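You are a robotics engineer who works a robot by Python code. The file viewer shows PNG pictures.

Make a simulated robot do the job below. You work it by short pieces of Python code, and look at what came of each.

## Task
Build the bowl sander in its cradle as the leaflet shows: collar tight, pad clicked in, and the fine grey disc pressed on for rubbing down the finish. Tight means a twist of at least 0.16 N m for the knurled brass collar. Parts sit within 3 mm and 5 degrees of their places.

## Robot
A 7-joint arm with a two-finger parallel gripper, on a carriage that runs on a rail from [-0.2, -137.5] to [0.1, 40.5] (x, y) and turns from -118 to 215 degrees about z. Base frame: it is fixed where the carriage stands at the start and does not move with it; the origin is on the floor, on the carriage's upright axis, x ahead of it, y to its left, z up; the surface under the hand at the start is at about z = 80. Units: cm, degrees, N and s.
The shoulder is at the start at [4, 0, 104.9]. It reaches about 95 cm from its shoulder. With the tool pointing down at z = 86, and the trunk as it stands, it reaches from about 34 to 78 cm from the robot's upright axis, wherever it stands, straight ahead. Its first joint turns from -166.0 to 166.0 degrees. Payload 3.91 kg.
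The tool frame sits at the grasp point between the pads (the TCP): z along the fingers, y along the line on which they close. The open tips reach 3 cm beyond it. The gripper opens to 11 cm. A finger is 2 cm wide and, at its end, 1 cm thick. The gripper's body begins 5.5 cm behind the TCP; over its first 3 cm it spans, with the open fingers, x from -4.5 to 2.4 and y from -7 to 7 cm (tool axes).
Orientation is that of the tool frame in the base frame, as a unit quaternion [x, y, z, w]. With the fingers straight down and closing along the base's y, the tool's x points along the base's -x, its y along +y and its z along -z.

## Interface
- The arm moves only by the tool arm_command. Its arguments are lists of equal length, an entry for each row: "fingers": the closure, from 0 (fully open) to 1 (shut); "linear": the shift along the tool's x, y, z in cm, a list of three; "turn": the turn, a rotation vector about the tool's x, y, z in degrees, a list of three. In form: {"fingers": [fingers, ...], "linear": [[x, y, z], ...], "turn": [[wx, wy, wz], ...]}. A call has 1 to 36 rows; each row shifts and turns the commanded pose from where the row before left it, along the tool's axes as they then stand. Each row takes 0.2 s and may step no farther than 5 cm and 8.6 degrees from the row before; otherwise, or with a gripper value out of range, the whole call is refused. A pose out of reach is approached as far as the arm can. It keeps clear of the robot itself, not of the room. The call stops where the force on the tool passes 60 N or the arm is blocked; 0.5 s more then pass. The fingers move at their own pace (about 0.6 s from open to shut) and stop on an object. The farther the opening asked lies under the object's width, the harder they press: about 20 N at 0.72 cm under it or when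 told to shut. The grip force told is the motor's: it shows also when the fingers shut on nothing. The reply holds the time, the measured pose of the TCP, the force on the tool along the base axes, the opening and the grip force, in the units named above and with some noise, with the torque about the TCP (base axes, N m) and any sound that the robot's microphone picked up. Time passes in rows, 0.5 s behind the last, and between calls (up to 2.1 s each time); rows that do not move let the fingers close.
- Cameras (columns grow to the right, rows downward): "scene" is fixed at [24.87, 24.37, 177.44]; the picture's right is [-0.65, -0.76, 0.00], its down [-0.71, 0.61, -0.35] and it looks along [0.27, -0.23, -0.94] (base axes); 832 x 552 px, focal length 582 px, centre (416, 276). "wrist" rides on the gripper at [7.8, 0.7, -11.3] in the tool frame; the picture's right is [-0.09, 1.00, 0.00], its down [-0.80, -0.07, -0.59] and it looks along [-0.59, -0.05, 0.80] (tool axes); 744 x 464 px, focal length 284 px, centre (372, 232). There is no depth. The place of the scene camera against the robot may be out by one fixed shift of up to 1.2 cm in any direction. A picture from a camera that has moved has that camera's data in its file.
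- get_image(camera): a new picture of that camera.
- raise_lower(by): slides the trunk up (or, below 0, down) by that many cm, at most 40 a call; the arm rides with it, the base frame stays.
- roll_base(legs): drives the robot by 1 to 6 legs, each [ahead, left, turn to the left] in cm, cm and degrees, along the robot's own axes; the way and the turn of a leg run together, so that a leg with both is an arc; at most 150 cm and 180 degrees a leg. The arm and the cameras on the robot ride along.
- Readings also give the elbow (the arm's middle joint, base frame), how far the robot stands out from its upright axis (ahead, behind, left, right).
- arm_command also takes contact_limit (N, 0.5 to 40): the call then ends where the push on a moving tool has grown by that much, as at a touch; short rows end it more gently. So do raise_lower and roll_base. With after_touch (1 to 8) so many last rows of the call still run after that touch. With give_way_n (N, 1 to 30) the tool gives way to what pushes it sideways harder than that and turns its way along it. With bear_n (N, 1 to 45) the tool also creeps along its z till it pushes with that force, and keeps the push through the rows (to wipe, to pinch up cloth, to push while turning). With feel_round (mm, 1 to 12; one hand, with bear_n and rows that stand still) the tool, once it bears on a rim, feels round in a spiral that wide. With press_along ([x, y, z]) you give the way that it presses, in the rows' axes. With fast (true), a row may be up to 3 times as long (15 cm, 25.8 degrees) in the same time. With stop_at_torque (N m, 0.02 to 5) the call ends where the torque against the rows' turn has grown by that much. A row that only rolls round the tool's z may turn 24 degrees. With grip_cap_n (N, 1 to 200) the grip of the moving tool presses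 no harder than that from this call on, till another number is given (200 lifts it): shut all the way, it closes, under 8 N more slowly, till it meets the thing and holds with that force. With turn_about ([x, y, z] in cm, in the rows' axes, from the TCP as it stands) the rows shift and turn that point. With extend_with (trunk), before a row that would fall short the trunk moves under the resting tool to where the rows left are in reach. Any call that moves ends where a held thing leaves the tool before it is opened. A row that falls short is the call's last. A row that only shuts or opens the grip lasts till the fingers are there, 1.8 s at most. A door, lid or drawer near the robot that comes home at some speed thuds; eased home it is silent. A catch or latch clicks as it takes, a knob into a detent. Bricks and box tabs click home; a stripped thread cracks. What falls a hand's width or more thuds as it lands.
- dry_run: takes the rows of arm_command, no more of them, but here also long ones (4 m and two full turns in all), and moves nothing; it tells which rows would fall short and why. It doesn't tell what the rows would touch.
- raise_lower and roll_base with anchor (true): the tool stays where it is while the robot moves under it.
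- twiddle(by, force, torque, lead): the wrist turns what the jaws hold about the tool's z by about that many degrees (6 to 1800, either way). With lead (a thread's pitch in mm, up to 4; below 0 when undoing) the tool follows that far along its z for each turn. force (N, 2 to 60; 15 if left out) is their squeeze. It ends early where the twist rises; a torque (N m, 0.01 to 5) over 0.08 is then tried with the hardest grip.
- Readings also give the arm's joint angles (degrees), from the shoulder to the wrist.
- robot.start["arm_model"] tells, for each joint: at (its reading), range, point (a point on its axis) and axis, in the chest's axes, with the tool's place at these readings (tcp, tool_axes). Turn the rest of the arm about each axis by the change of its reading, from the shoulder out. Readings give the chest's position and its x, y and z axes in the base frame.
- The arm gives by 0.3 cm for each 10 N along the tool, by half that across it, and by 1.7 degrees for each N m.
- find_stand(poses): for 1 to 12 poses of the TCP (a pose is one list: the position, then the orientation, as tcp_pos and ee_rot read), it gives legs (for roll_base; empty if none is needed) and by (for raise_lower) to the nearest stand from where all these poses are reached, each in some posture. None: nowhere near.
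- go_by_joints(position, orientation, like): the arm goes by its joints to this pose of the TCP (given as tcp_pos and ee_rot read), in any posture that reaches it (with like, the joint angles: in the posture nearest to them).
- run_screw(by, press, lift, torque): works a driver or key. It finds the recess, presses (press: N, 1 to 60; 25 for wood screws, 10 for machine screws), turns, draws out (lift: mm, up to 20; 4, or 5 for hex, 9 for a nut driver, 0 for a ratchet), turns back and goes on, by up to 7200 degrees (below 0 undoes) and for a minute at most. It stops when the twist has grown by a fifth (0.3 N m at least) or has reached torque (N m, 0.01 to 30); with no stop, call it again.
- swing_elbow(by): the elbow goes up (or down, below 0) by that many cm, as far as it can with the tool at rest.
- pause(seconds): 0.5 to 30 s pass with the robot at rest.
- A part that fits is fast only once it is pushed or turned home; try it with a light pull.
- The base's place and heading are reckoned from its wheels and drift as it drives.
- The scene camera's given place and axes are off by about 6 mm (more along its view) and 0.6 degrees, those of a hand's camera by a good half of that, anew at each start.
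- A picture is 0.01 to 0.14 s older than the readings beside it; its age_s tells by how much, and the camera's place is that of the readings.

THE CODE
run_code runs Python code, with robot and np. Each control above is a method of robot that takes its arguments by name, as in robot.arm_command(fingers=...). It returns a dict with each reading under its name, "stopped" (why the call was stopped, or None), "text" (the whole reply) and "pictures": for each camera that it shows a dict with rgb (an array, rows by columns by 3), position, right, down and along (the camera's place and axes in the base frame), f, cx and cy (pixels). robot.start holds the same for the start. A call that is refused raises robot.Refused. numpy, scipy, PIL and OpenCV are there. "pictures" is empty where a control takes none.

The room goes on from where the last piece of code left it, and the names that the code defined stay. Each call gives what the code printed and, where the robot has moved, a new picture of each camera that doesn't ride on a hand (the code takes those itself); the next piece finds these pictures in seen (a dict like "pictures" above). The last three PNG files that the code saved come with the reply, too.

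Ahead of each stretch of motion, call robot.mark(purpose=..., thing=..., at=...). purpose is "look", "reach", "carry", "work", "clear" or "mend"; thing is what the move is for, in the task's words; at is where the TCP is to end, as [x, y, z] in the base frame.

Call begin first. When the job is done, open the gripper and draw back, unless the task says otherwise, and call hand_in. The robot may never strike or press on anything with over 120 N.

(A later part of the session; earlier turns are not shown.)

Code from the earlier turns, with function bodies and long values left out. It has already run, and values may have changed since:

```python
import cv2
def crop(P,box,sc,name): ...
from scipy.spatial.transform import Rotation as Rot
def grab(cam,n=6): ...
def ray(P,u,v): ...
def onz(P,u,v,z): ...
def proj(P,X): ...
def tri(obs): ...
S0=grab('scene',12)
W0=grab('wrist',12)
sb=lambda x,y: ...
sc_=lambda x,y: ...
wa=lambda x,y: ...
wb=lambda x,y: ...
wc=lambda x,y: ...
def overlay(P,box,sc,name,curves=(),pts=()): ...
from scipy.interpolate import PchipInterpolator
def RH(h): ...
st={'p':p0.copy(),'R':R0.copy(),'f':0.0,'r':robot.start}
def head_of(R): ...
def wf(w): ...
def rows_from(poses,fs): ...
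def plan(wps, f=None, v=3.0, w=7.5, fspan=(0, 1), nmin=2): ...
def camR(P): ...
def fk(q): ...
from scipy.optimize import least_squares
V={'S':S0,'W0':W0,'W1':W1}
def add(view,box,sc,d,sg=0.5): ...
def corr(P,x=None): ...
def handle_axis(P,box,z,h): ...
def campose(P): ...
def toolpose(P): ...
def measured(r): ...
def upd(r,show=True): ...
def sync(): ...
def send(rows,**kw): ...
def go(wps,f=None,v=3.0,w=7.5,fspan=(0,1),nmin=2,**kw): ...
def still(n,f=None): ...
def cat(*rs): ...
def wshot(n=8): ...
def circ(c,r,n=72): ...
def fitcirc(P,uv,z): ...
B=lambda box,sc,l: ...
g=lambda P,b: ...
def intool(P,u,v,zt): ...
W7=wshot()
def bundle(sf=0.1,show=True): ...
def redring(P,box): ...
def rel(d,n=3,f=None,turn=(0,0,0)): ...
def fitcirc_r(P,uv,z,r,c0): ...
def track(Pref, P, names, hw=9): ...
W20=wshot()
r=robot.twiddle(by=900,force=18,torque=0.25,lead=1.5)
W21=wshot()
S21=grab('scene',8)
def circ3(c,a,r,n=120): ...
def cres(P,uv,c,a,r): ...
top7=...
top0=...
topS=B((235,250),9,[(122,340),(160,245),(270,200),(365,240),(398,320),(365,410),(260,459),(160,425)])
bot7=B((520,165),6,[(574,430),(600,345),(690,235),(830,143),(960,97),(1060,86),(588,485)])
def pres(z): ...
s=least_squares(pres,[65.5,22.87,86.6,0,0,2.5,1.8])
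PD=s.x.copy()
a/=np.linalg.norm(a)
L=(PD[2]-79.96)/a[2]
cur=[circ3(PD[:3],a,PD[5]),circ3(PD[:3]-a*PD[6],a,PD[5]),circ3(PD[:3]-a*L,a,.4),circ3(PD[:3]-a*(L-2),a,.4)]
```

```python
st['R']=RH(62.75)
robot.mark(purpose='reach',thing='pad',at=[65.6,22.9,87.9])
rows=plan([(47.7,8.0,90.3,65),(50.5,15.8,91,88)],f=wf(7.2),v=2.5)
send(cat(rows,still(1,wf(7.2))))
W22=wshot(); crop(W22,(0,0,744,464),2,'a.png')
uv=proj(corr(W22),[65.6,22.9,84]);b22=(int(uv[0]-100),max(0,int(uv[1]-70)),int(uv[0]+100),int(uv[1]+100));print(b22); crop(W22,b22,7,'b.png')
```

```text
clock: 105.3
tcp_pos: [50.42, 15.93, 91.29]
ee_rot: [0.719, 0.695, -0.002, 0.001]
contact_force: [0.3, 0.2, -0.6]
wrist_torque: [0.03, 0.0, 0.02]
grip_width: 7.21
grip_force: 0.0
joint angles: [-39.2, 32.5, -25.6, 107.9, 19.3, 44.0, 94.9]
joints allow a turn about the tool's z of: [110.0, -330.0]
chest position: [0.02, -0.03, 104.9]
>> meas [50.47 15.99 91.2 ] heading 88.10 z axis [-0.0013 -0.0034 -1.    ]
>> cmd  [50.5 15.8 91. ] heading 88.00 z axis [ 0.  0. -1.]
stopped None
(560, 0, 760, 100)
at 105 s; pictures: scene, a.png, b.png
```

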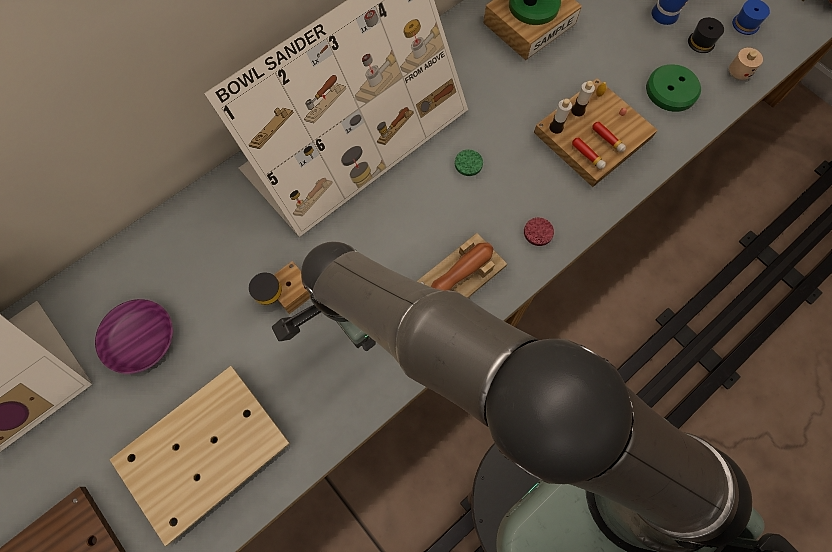

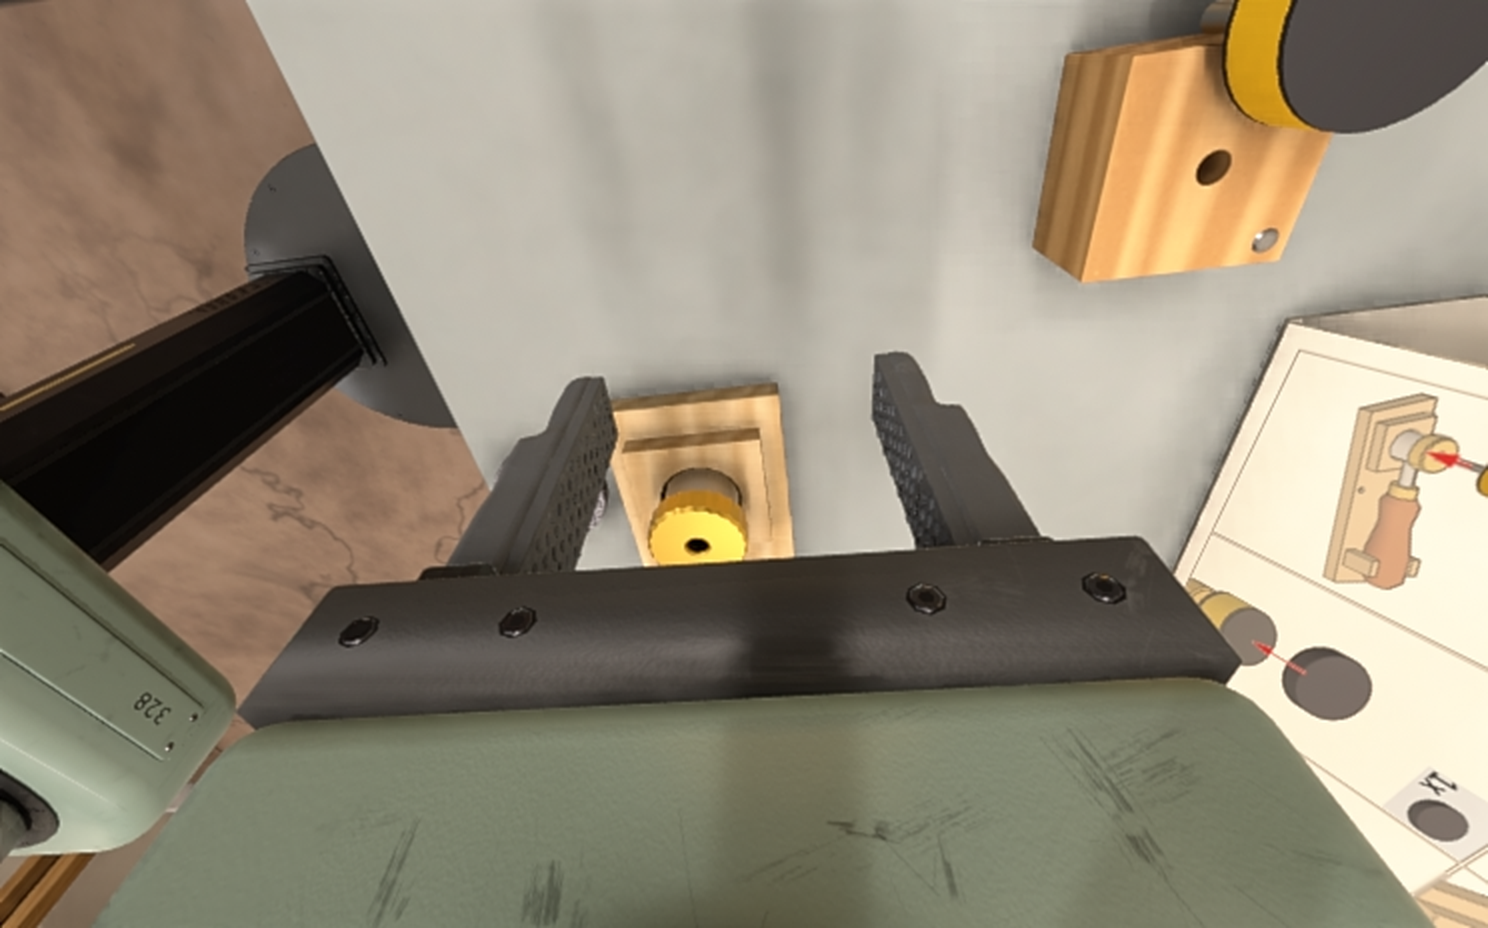

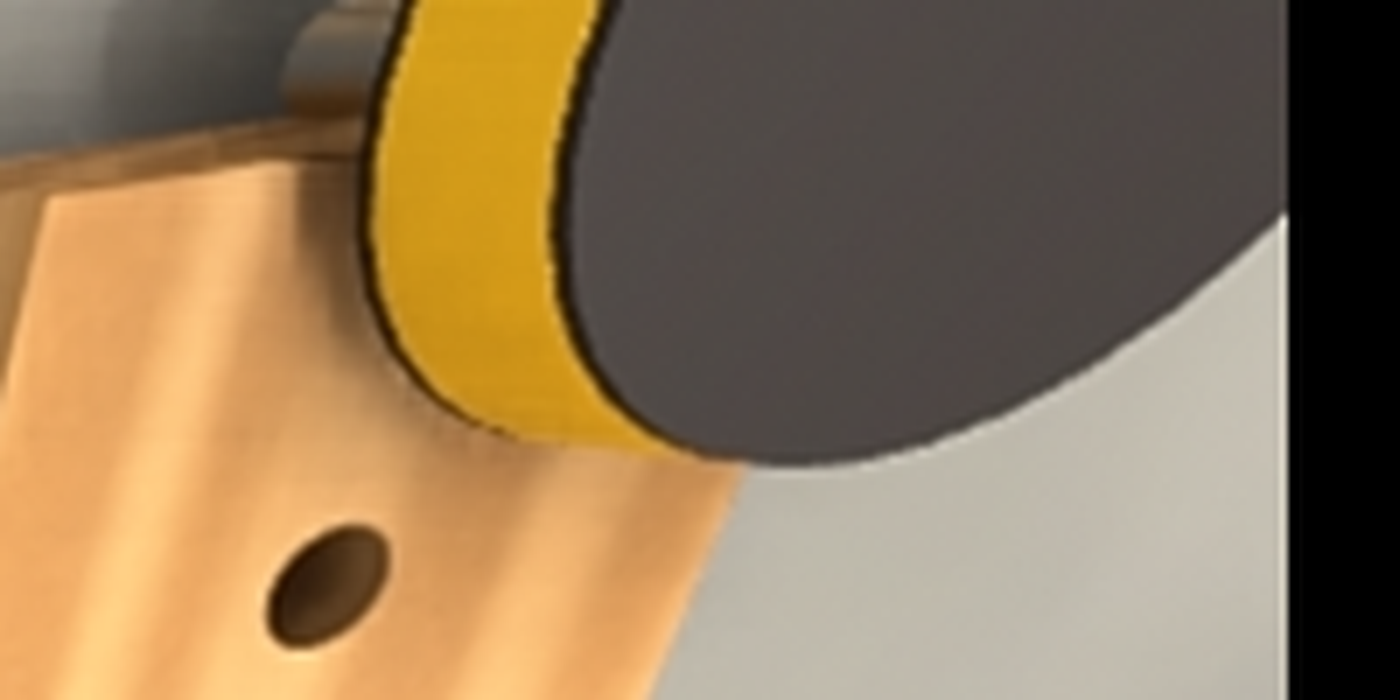

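```python
V['W22']=W22
add('W22',(560,0),7,dict(sthole=(327,587),sNp=(47,198)))
add('W22',(0,0),2,dict(sNm=(1081,283),sFm=(1281,260),sNm0=(1033,246),sNp0=(1066,54),hole=(698,546),bFp=(760,438),cFp=(778,393)),0.7)
V['W21']=W21
add('W21',(280,72),7,dict(hole=(632,929),bFp=(752,264),bNp=(151,658),scrN=(691,1255),cNp=(-4,521)),0.45)
X=bundle(show=['hole','sthole','sNp','sNp0','sFm','head2'])
top22=B((560,0),7,[(621,2),(585,100),(569,220),(585,335),(640,420),(800,468),(950,440),(1100,365),(1200,293),(1284,214)])
bot22=B((560,0),7,[(399,2),(370,100),(358,210),(372,315),(420,395),(480,432)])
sp22=B((560,0),7,[(345,10),(345,117)]); sp7=B((520,165),6,[(600,108),(720,192),(530,163),(660,250)])
tip22=B((560,0),7,[(281,80)]); tip7=B((520,165),6,[(513,135),(535,105)])
def ldist(P,uv,c,a):
    C=corr(P);out=[]
    for u,v in uv:
        o,d=ray(C,u,v);n=np.cross(d,a);out.append(abs((c-o)@n)/np.linalg.norm(n))
    return np.array(out)
def pres(z):
    a=np.array([z[3],z[4],1]);a/=np.linalg.norm(a);c=z[:3];d7=z[9:12];d22=z[12:15]
    return np.r_[cres(W7,top7,c+d7,a,z[5]),cres(W0,top0,c,a,z[5])*.5,cres(S0,topS,c,a,z[5])*.5,cres(W7,bot7,c+d7-a*z[6],a,z[5]),cres(W22,top22,c+d22,a,z[5]),cres(W22,bot22,c+d22-a*z[6],a,z[5]),
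      (ldist(W7,sp7,c+d7,a)-z[7])*14,(ldist(W22,sp22,c+d22,a)-z[7])*18,cres(W7,tip7,c+d7-a*z[8],a,z[7]),cres(W22,tip22,c+d22-a*z[8],a,z[7]),z[9:15]*8]
s=least_squares(pres,np.r_[PD[:7],.4,6.3,np.zeros(6)]);print(np.array2string(s.x,precision=3),np.std(s.fun)); PD=s.x.copy()
print(np.array2string(np.sqrt(np.diag(np.linalg.inv(s.jac.T@s.jac)))*.4,precision=3))
a=np.array([PD[3],PD[4],1]);a/=np.linalg.norm(a);print('tip',PD[:3]-a*PD[8])
```

```text
cal [-0.09  0.15  0.51  0.08  0.15 -0.04  0.4  -0.12 -0.54  0.22  0.22  0.22  0.02  0.01  0.93  3.  ]
sd  [0.04 0.04 0.05 0.09 0.11 0.1  0.56 0.49 0.3  0.27 0.33 0.14 0.1  0.1  0.02 0.01]
cost 40.02958261698765 358
{'W0': array([ 0.01, -0.  , -0.  , -0.02,  0.02, -0.02]), 'W1': array([-0.04,  0.01, -0.  ,  0.  ,  0.02,  0.02]), 'W2': array([-0.  , -0.05, -0.01, -0.  , -0.02,  0.04]), 'W4': array([-0.06, -0.06, -0.05, -0.02, -0.01, -0.01]), 'W5': array([ 0.06,  0.04, -0.01,  0.01, -0.01, -0.01]), 'W7': array([-0.02, -0.04,  0.07, -0.02, -0.03, -0.01]), 'W9': array([ 0.03,  0.01, -0.01, -0.  , -0.01, -0.  ]), 'W10': array([ 0.04,  0.05,  0.  ,  0.01, -0.01,  0.  ]), 'W14': array([-0.14, -0.03, -0.  , -0.  ,  0.01, -0.02]), 'W15': array([-0.07, -0.07, -0.03, -0.  ,  0.01,  0.01]), 'W16': array([ 0.03,  0.01,  0.06, -0.02, -0.01, -0.01]), 'W13': array([ 0.01,  0.06, -0.02,  0.01, -0.01, -0.01]), 'W22': array([-0.  ,  0.02,  0.02, -0.  ,  0.01,  0.01]), 'W21': array([0.07, 0.02, 0.02, 0.  , 0.  , 0.05])}
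head2 [47.54  7.29 84.49] [0.03 0.07 0.15] [('W9', [-0.0, -0.1]), ('S', [0.0, -0.2]), ('W13', [-0.2, 0.0])]
hole [47.57  7.38 85.04] [0.07 0.12 0.21] [('W22', [-0.1, 0.0]), ('W21', [0.0, -0.0])]
sFm [67.47 16.39 83.86] [0.07 0.06 0.09] [('S', [-0.3, 0.1]), ('W0', [-0.1, -0.0]), ('W7', [0.3, 0.0]), ('W22', [-0.6, 0.1])]
sNp [61.53 22.32 83.74] [0.06 0.04 0.08] [('S', [-0.2, -0.1]), ('W0', [0.2, 0.2]), ('W7', [-0.0, 0.0]), ('W14', [-0.2, -0.2]), ('W22', [0.1, -0.1])]
sNp0 [61.52 22.32 79.91] [0.06 0.04 0.09] [('S', [0.1, -0.1]), ('W0', [-0.2, -0.1]), ('W7', [-0.0, 0.2]), ('W14', [0.1, -0.0]), ('W15', [0.2, -0.1]), ('W22', [0.2, 0.1])]
sthole [64.51 19.35 83.8 ] [0.05 0.04 0.08] [('S', [0.0, 0.0]), ('W0', [-0.1, -0.0]), ('W7', [-0.1, 0.1]), ('W22', [0.1, -0.1])]
[65.588 22.885 86.572 -0.007  0.032  2.494  1.97   0.381  6.408  0.019  0.009  0.004  0.005  0.006  0.007] 0.3075625415884987
[0.041 0.028 0.037 0.003 0.002 0.009 0.013 0.011 0.036 0.036 0.04  0.033 0.034 0.03  0.038]
tip [65.63 22.68 80.17]
at 105 s; pictures: none, as the robot has not moved
```

```python
def plan(wps,f=None,v=3.0,w=7.5,fspan=(0,1),nmin=2,up=(0,0,1)):
    h0=head_of(st['R']); h0+=360*round((wps[0][3]-h0)/360)
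    K=np.array([[*st['p'],h0]]+[list(a) for a in wps],float)
    d=np.maximum(np.maximum(np.linalg.norm(np.diff(K[:,:3],axis=0),axis=1)/v,abs(np.diff(K[:,3]))/w),1e-3)
    s=np.r_[0,np.cumsum(d)]; I=PchipInterpolator(s,K)
    ss=np.linspace(0,s[-1],600);D=I(ss)
    c=np.r_[0,np.cumsum(np.maximum(np.linalg.norm(np.diff(D[:,:3],axis=0),axis=1)/v,abs(np.diff(D[:,3]))/w)+1e-9)]
    n=max(nmin,int(np.ceil(c[-1]+1.2))); wt=np.ones(n)
    if n>2: wt[0]=wt[-1]=.45
    u=np.cumsum(wt)/wt.sum(); Q=I(np.interp(u*c[-1],c,ss))
    E=Rot.from_matrix(st['R']@RH(h0).T).as_rotvec(); Et=np.cross([0,0,1],np.array(up)/np.linalg.norm(up))
    poses=[(q[:3],Rot.from_rotvec(E*(1-a)+Et*a).as_matrix()@RH(q[3])) for q,a in zip(Q,u)]
    f1=st['f'] if f is None else f
    fs=np.clip(st['f']+(f1-st['f'])*np.clip((u-fspan[0])/(fspan[1]-fspan[0]),0,1),0,1)
    return rows_from(poses,fs)
pa_=a.copy()
st['p']=st['p']+[0,0.12,0.15]; st['R']=Rot.from_rotvec([-0.002,0.001,0]).as_matrix()@RH(88.1); print(st['R'][:,2]*1000)
c=PD[:3]; q1=c+pa_*5.6; q2=c+pa_*4.3
rows=plan([(64.6,22.7,92.2,90),(*q2,90)],v=3.0,up=pa_)
print(robot.dry_run(**rows)['text'])
send(cat(rows,still(1)))
W23=wshot(); crop(W23,(0,0,744,464),2,'a.png'); crop(W23,(280,110,460,270),7,'b.png')
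```

```text
[   -1.    -2. -1000.]
every row is in reach
clock: 107.4
tcp_pos: [65.35, 22.91, 90.78]
ee_rot: [0.706, 0.708, -0.008, 0.012]
contact_force: [0.6, 0.7, 0.4]
wrist_torque: [-0.01, -0.03, 0.01]
grip_width: 7.21
grip_force: 0.1
joint angles: [-33.5, 54.2, -23.7, 66.7, 19.6, 63.1, 99.8]
joints allow a turn about the tool's z of: [80.0, -310.0]
chest position: [0.03, -0.02, 104.9]
>> meas [65.41 22.95 90.76] heading 90.10 z axis [ 0.0063 -0.0278 -0.9996]
>> cmd  [65.56 23.02 90.87] heading 89.99 z axis [ 0.0073 -0.0316 -0.9995]
stopped None
at 107 s; pictures: scene, a.png, b.png
```

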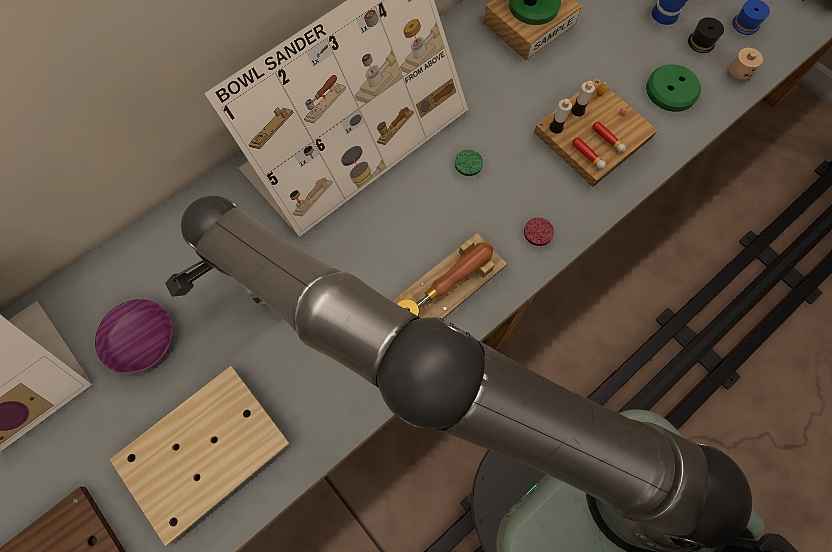

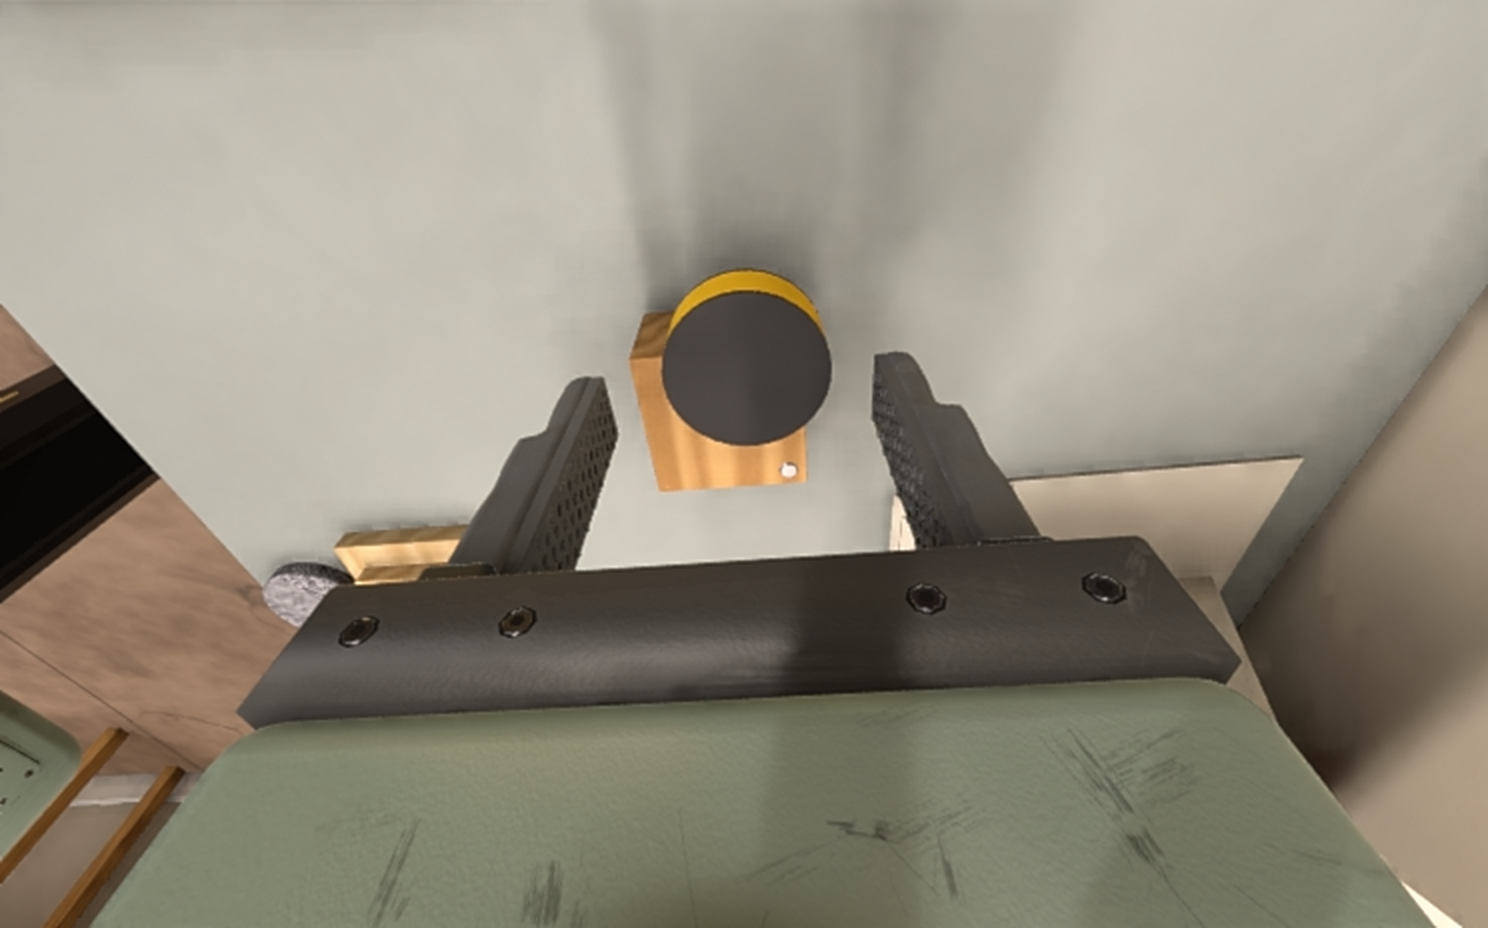

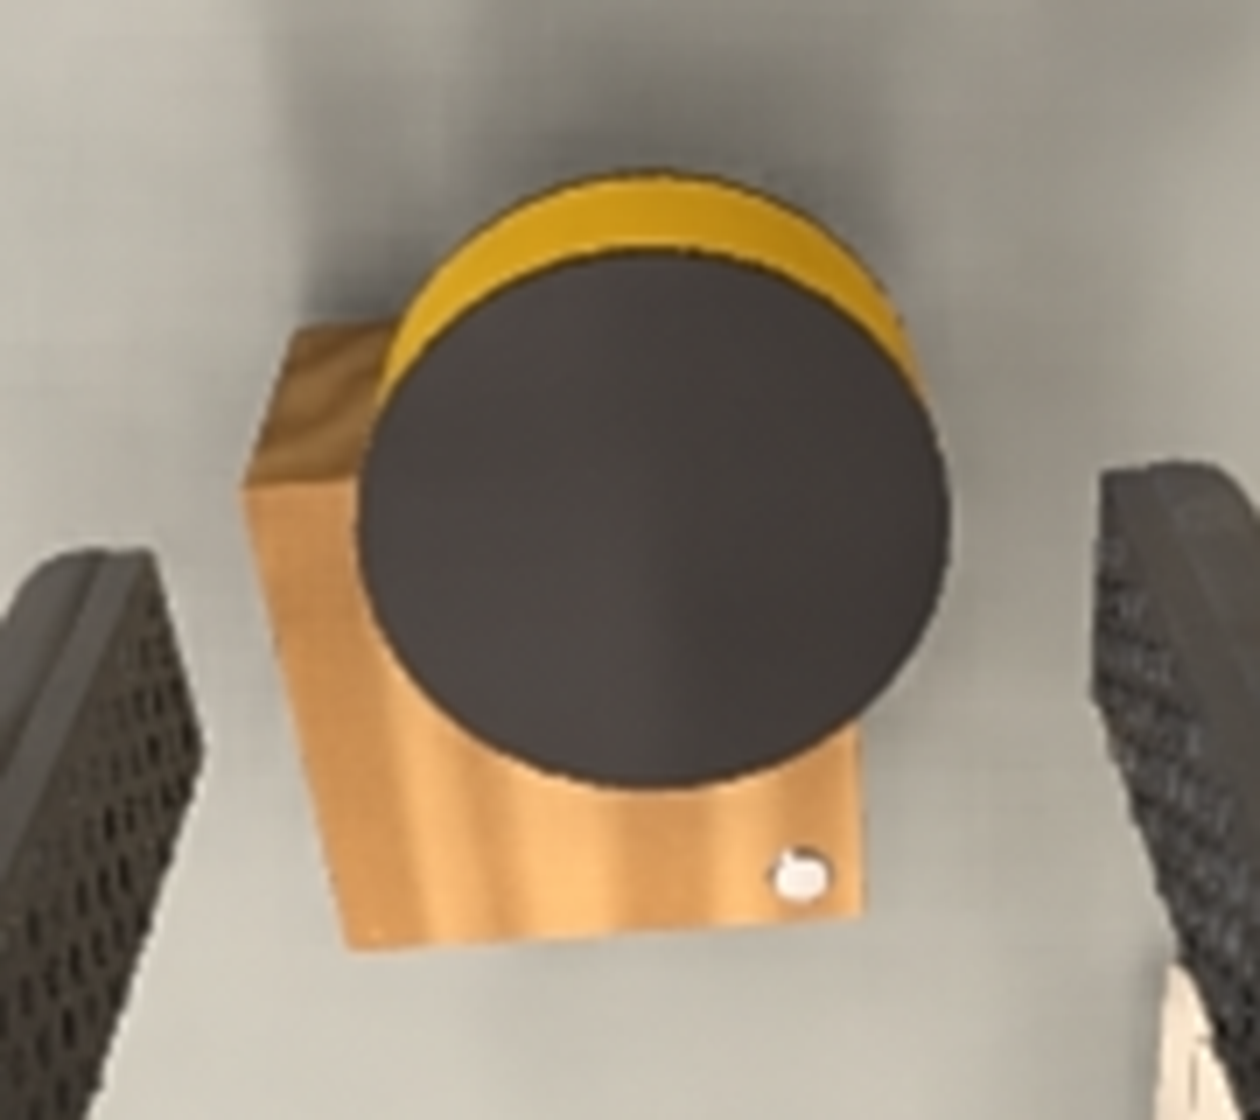

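```python
from scipy.ndimage import map_coordinates, gaussian_filter1d
def toolcam(P):
    C=corr(P);p,R=toolpose(P);T=dict(C);T['position']=R.T@(C['position']-p)
    for k in('right','down','along'):T[k]=R.T@C[k]
    return T
def edges(T,img,c,a,r,angs,sign,half=2.5):
    a=np.array(a,float);a/=np.linalg.norm(a);u=np.cross([0,1,0],a);u/=np.linalg.norm(u);v=np.cross(a,u);out=[]
    for t in np.radians(angs):
        f=lambda t,r:proj(T,c+r*(np.cos(t)*u+np.sin(t)*v))
        q=f(t,r);tg=f(t+.01,r)-q;n=np.array([tg[1],-tg[0]]);n/=np.linalg.norm(n)
        if n@(f(t,r+.1)-q)<0:n=-n
        s=np.arange(-half,half+.01,.05);pp=q+s[:,None]*n
        pr=gaussian_filter1d(map_coordinates(img,[pp[:,1]-.5,pp[:,0]-.5],order=3),8,order=1,mode='nearest')*sign
        out.append(pp[pr.argmax()])
    return np.array(out)
def cres_t(T,uv,c,a,r):
    d=T['along']+np.outer((uv[:,0]-T['cx'])/T['f'],T['right'])+np.outer((uv[:,1]-T['cy'])/T['f'],T['down']);o=T['position']
    e=o+d*(((c-o)@a)/(d@a))[:,None]-c;return (np.linalg.norm(e,axis=1)-r)*18
def fitpad(P,c0,name=None,off=None,tilt=None):
    T=toolcam(P);im=P['rgb'].astype(float);gr=im@[.3,.59,.11];z=np.r_[c0,0,0,0.1,1.85]
    if off is not None:z[5:7]=off
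    if tilt is not None:z[3:5]=tilt
    for it,half in enumerate((5,2,1.5)):
        a=np.r_[z[3:5],1];a/=np.linalg.norm(a)
        e1=edges(T,gr,z[:3],a,2.5,np.arange(118,243,3),1,half);e2=edges(T,gr,z[:3]+a*z[5],a,2.5,np.arange(-50,56,3),1,half);e3=edges(T,im[...,0]-.6*im[...,2],z[:3]+a*z[6],a,2.5,np.arange(-45,51,3),-1,half)
        def res(y):
            a=np.r_[y[3:5],1];a/=np.linalg.norm(a)
            return np.r_[cres_t(T,e1,y[:3],a,2.5),cres_t(T,e2,y[:3]+a*y[5],a,2.5),cres_t(T,e3,y[:3]+a*y[6],a,2.5),(y[5:7]-off)*1e3 if off is not None else [],(y[3:5]-tilt)*1e4 if tilt is not None else []]
        s=least_squares(res,z,loss='soft_l1',f_scale=.3);z=s.x
    print(np.array2string(z,precision=3),'rms',np.std(s.fun).round(2))
    if name: overlay(T,(280,110,460,270),7,name,[circ3(z[:3]+a*k,a,2.5) for k in(0,z[5],z[6])])
    return z
p,R=toolpose(W23); c0=R.T@(PD[:3]-p); at=-R.T@pa_; print(c0,np.array2string(at,precision=4))
z23=fitpad(W23,c0,'a.png',tilt=at[:2]); fitpad(W23,c0)
```

```text
[0.05 0.15 4.19] [-0.0038  0.0009  1.    ]
[-0.017  0.158  4.257 -0.004  0.001  0.17   1.837] rms 0.11
[-0.027  0.163  4.259  0.002 -0.006  0.208  1.848] rms 0.11
at 107 s; pictures: a.png
```

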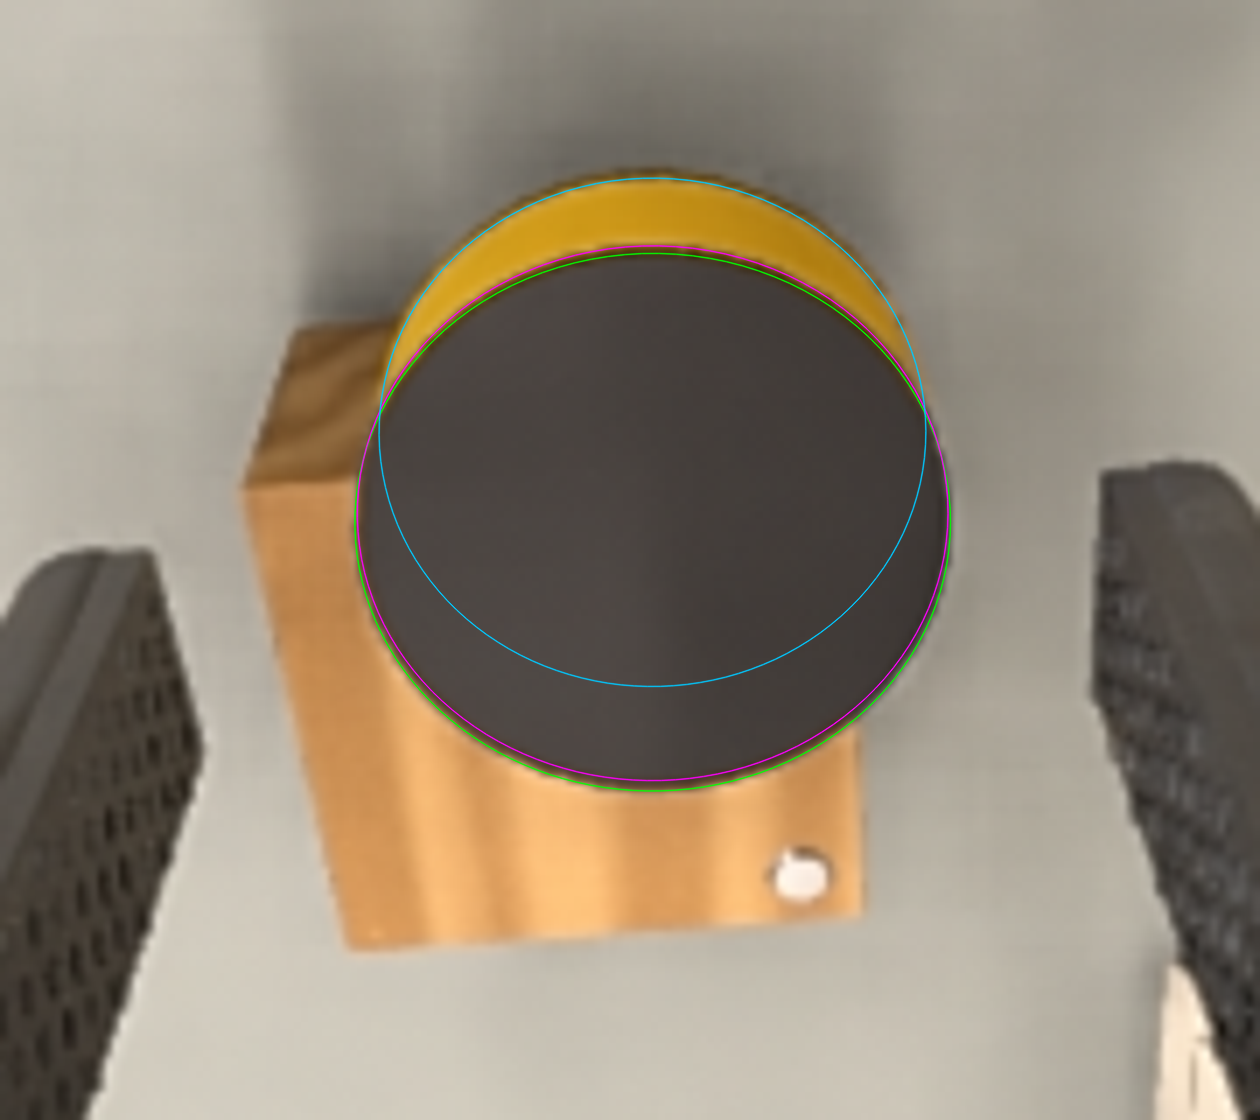

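```python
send(cat(rel([-0.02,0.11,2.85],4,f=wf(6.2)),still(1,wf(6.2))))
W24=wshot(); z24=fitpad(W24,[0,0,1.4],'a.png',off=z23[5:7])
```

```text
clock: 109.0
tcp_pos: [65.63, 22.87, 87.85]
ee_rot: [0.707, 0.707, -0.008, 0.013]
contact_force: [0.2, 0.3, -0.4]
wrist_torque: [-0.02, 0.03, -0.02]
grip_width: 6.11
grip_force: 0.0
joint angles: [-33.0, 56.6, -23.1, 66.9, 20.2, 60.5, 99.4]
joints allow a turn about the tool's z of: [90.0, -310.0]
chest position: [0.02, -0.02, 104.9]
>> meas [65.66 22.83 87.83] heading 90.03 z axis [ 0.0069 -0.0283 -0.9996]
>> cmd  [65.69 22.91 88.02] heading 89.99 z axis [ 0.0073 -0.0316 -0.9995]
stopped None
[ 0.023 -0.061  1.369 -0.001 -0.008  0.17   1.837] rms 0.1
at 109 s; pictures: scene, a.png
```

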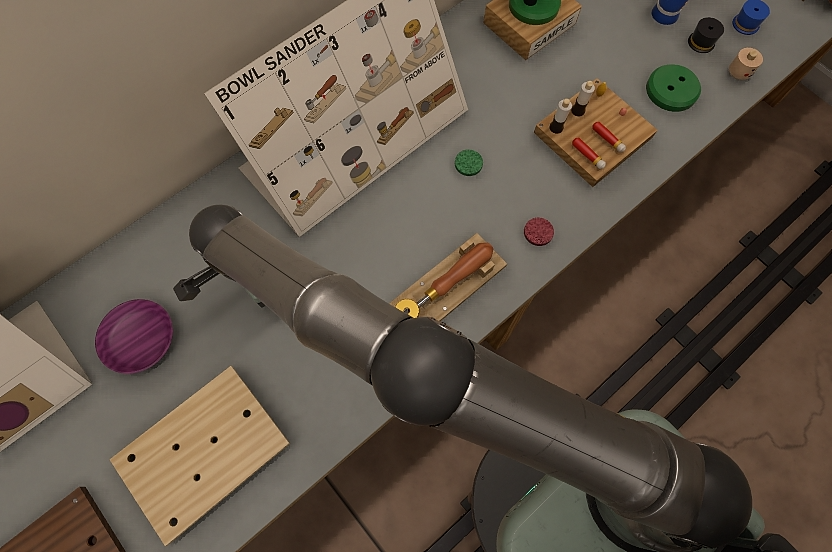

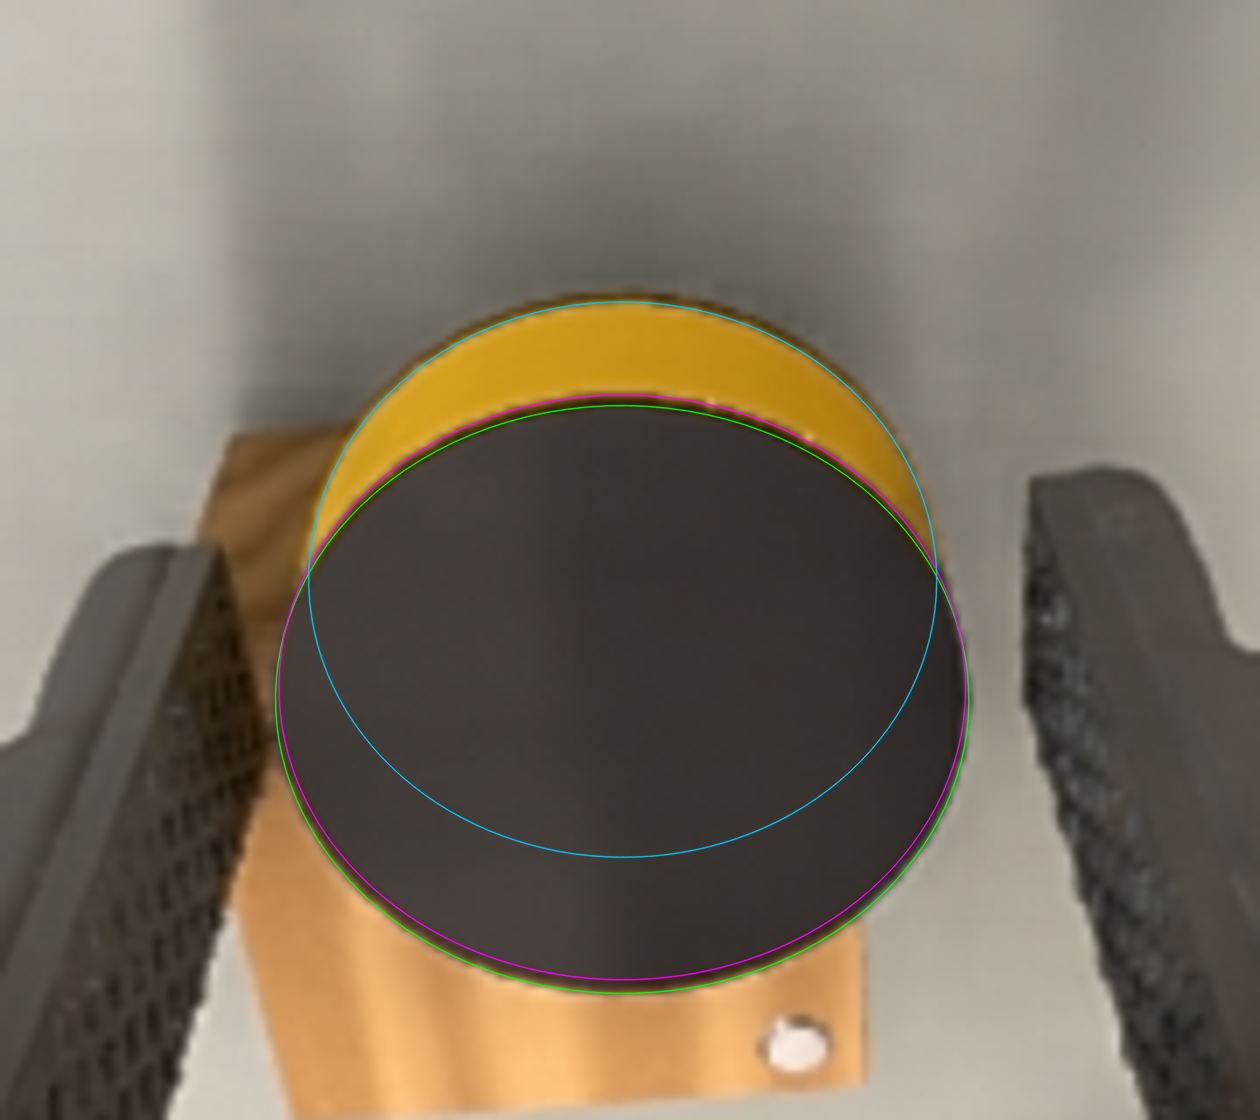

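```python
r=send(dict(fingers=[wf(5.5),wf(4.9),1,1],linear=[[0,-0.04,0],[0,0,0],[0,0,0],[0,0,0]],turn=[[0,0,0]]*4))
W25=wshot(); z25=fitpad(W25,[0,0,1.4],'a.png',off=z23[5:7])
```

```text
clock: 110.6
tcp_pos: [65.63, 22.87, 87.85]
ee_rot: [0.707, 0.707, -0.008, 0.013]
contact_force: [0.7, -1.2, 0.4]
mean force: [-0.08, -0.02, 0.08]
wrist_torque: [-0.01, 0.0, 0.0]
grip_width: 4.87
grip_force: 19.1
joint angles: [-33.0, 56.6, -23.1, 66.9, 20.2, 60.6, 99.4]
joints allow a turn about the tool's z of: [90.0, -310.0]
chest position: [0.02, -0.02, 104.9]
>> meas [65.63 22.83 87.83] heading 90.03 z axis [ 0.0056 -0.0285 -0.9996]
>> cmd  [65.65 22.91 88.02] heading 89.99 z axis [ 0.0073 -0.0316 -0.9995]
stopped None
[ 0.024 -0.013  1.37   0.002 -0.006  0.17   1.837] rms 0.11
at 111 s; pictures: scene, a.png
```

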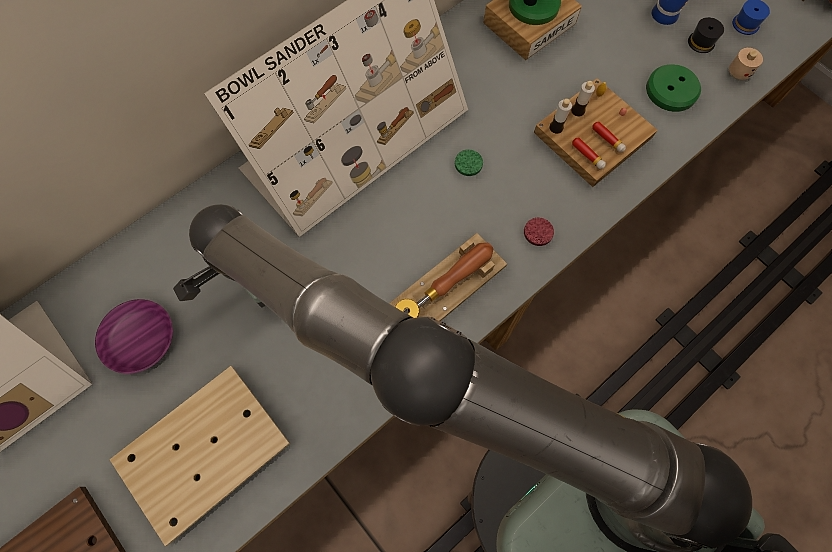

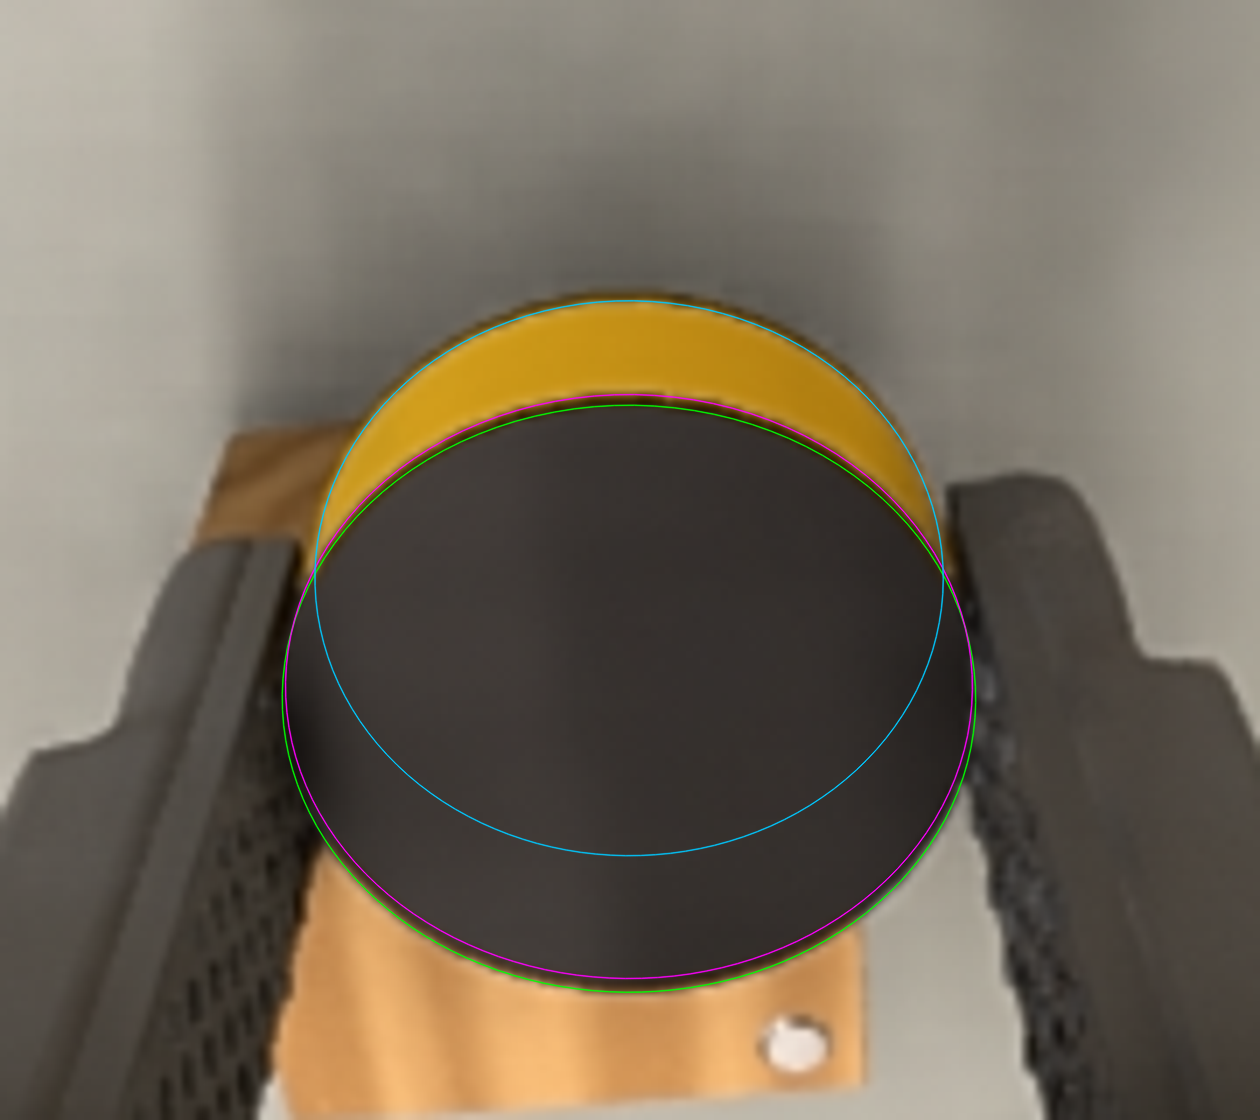

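```python
st['p']=st['p']+[-0.03,-0.07,-0.15]; st['R']=st['mR'].copy()
robot.mark(purpose='carry',thing='pad into the sander head',at=[47.55,7.35,89.2])
rows=plan([(65.6,23.3,92.6,90),(63.5,21.8,95.3,90),(49.5,9,95.6,90),(47.55,7.33,93.8,90)],v=2.8)
print(len(rows['fingers']),robot.dry_run(**rows)['text'])
send(cat(rows,still(1)))
W26=wshot(); z26=fitpad(W26,[0,0,1.4],off=z23[5:7]); crop(W26,(0,0,744,464),2,'a.png'); crop(W26,(300,60,440,200),9,'b.png')
```

```text
13 every row is in reach
clock: 113.7
tcp_pos: [47.75, 7.44, 93.76]
ee_rot: [0.707, 0.707, -0.003, 0.002]
contact_force: [-0.4, -0.7, 0.6]
wrist_torque: [0.04, 0.04, -0.02]
grip_width: 4.87
grip_force: 19.3
joint angles: [-32.7, 24.2, -27.4, 116.7, 15.6, 42.7, 85.8]
joints allow a turn about the tool's z of: [130.0, -330.0]
chest position: [0.02, -0.01, 104.9]
>> meas [47.71  7.36 93.71] heading 89.98 z axis [-0.0008 -0.0066 -1.    ]
>> cmd  [47.55  7.33 93.8 ] heading 90.00 z axis [-0.  0. -1.]
stopped None
[-0.014 -0.017  1.437 -0.009 -0.006  0.17   1.837] rms 0.15
at 114 s; pictures: scene, a.png, b.png
```

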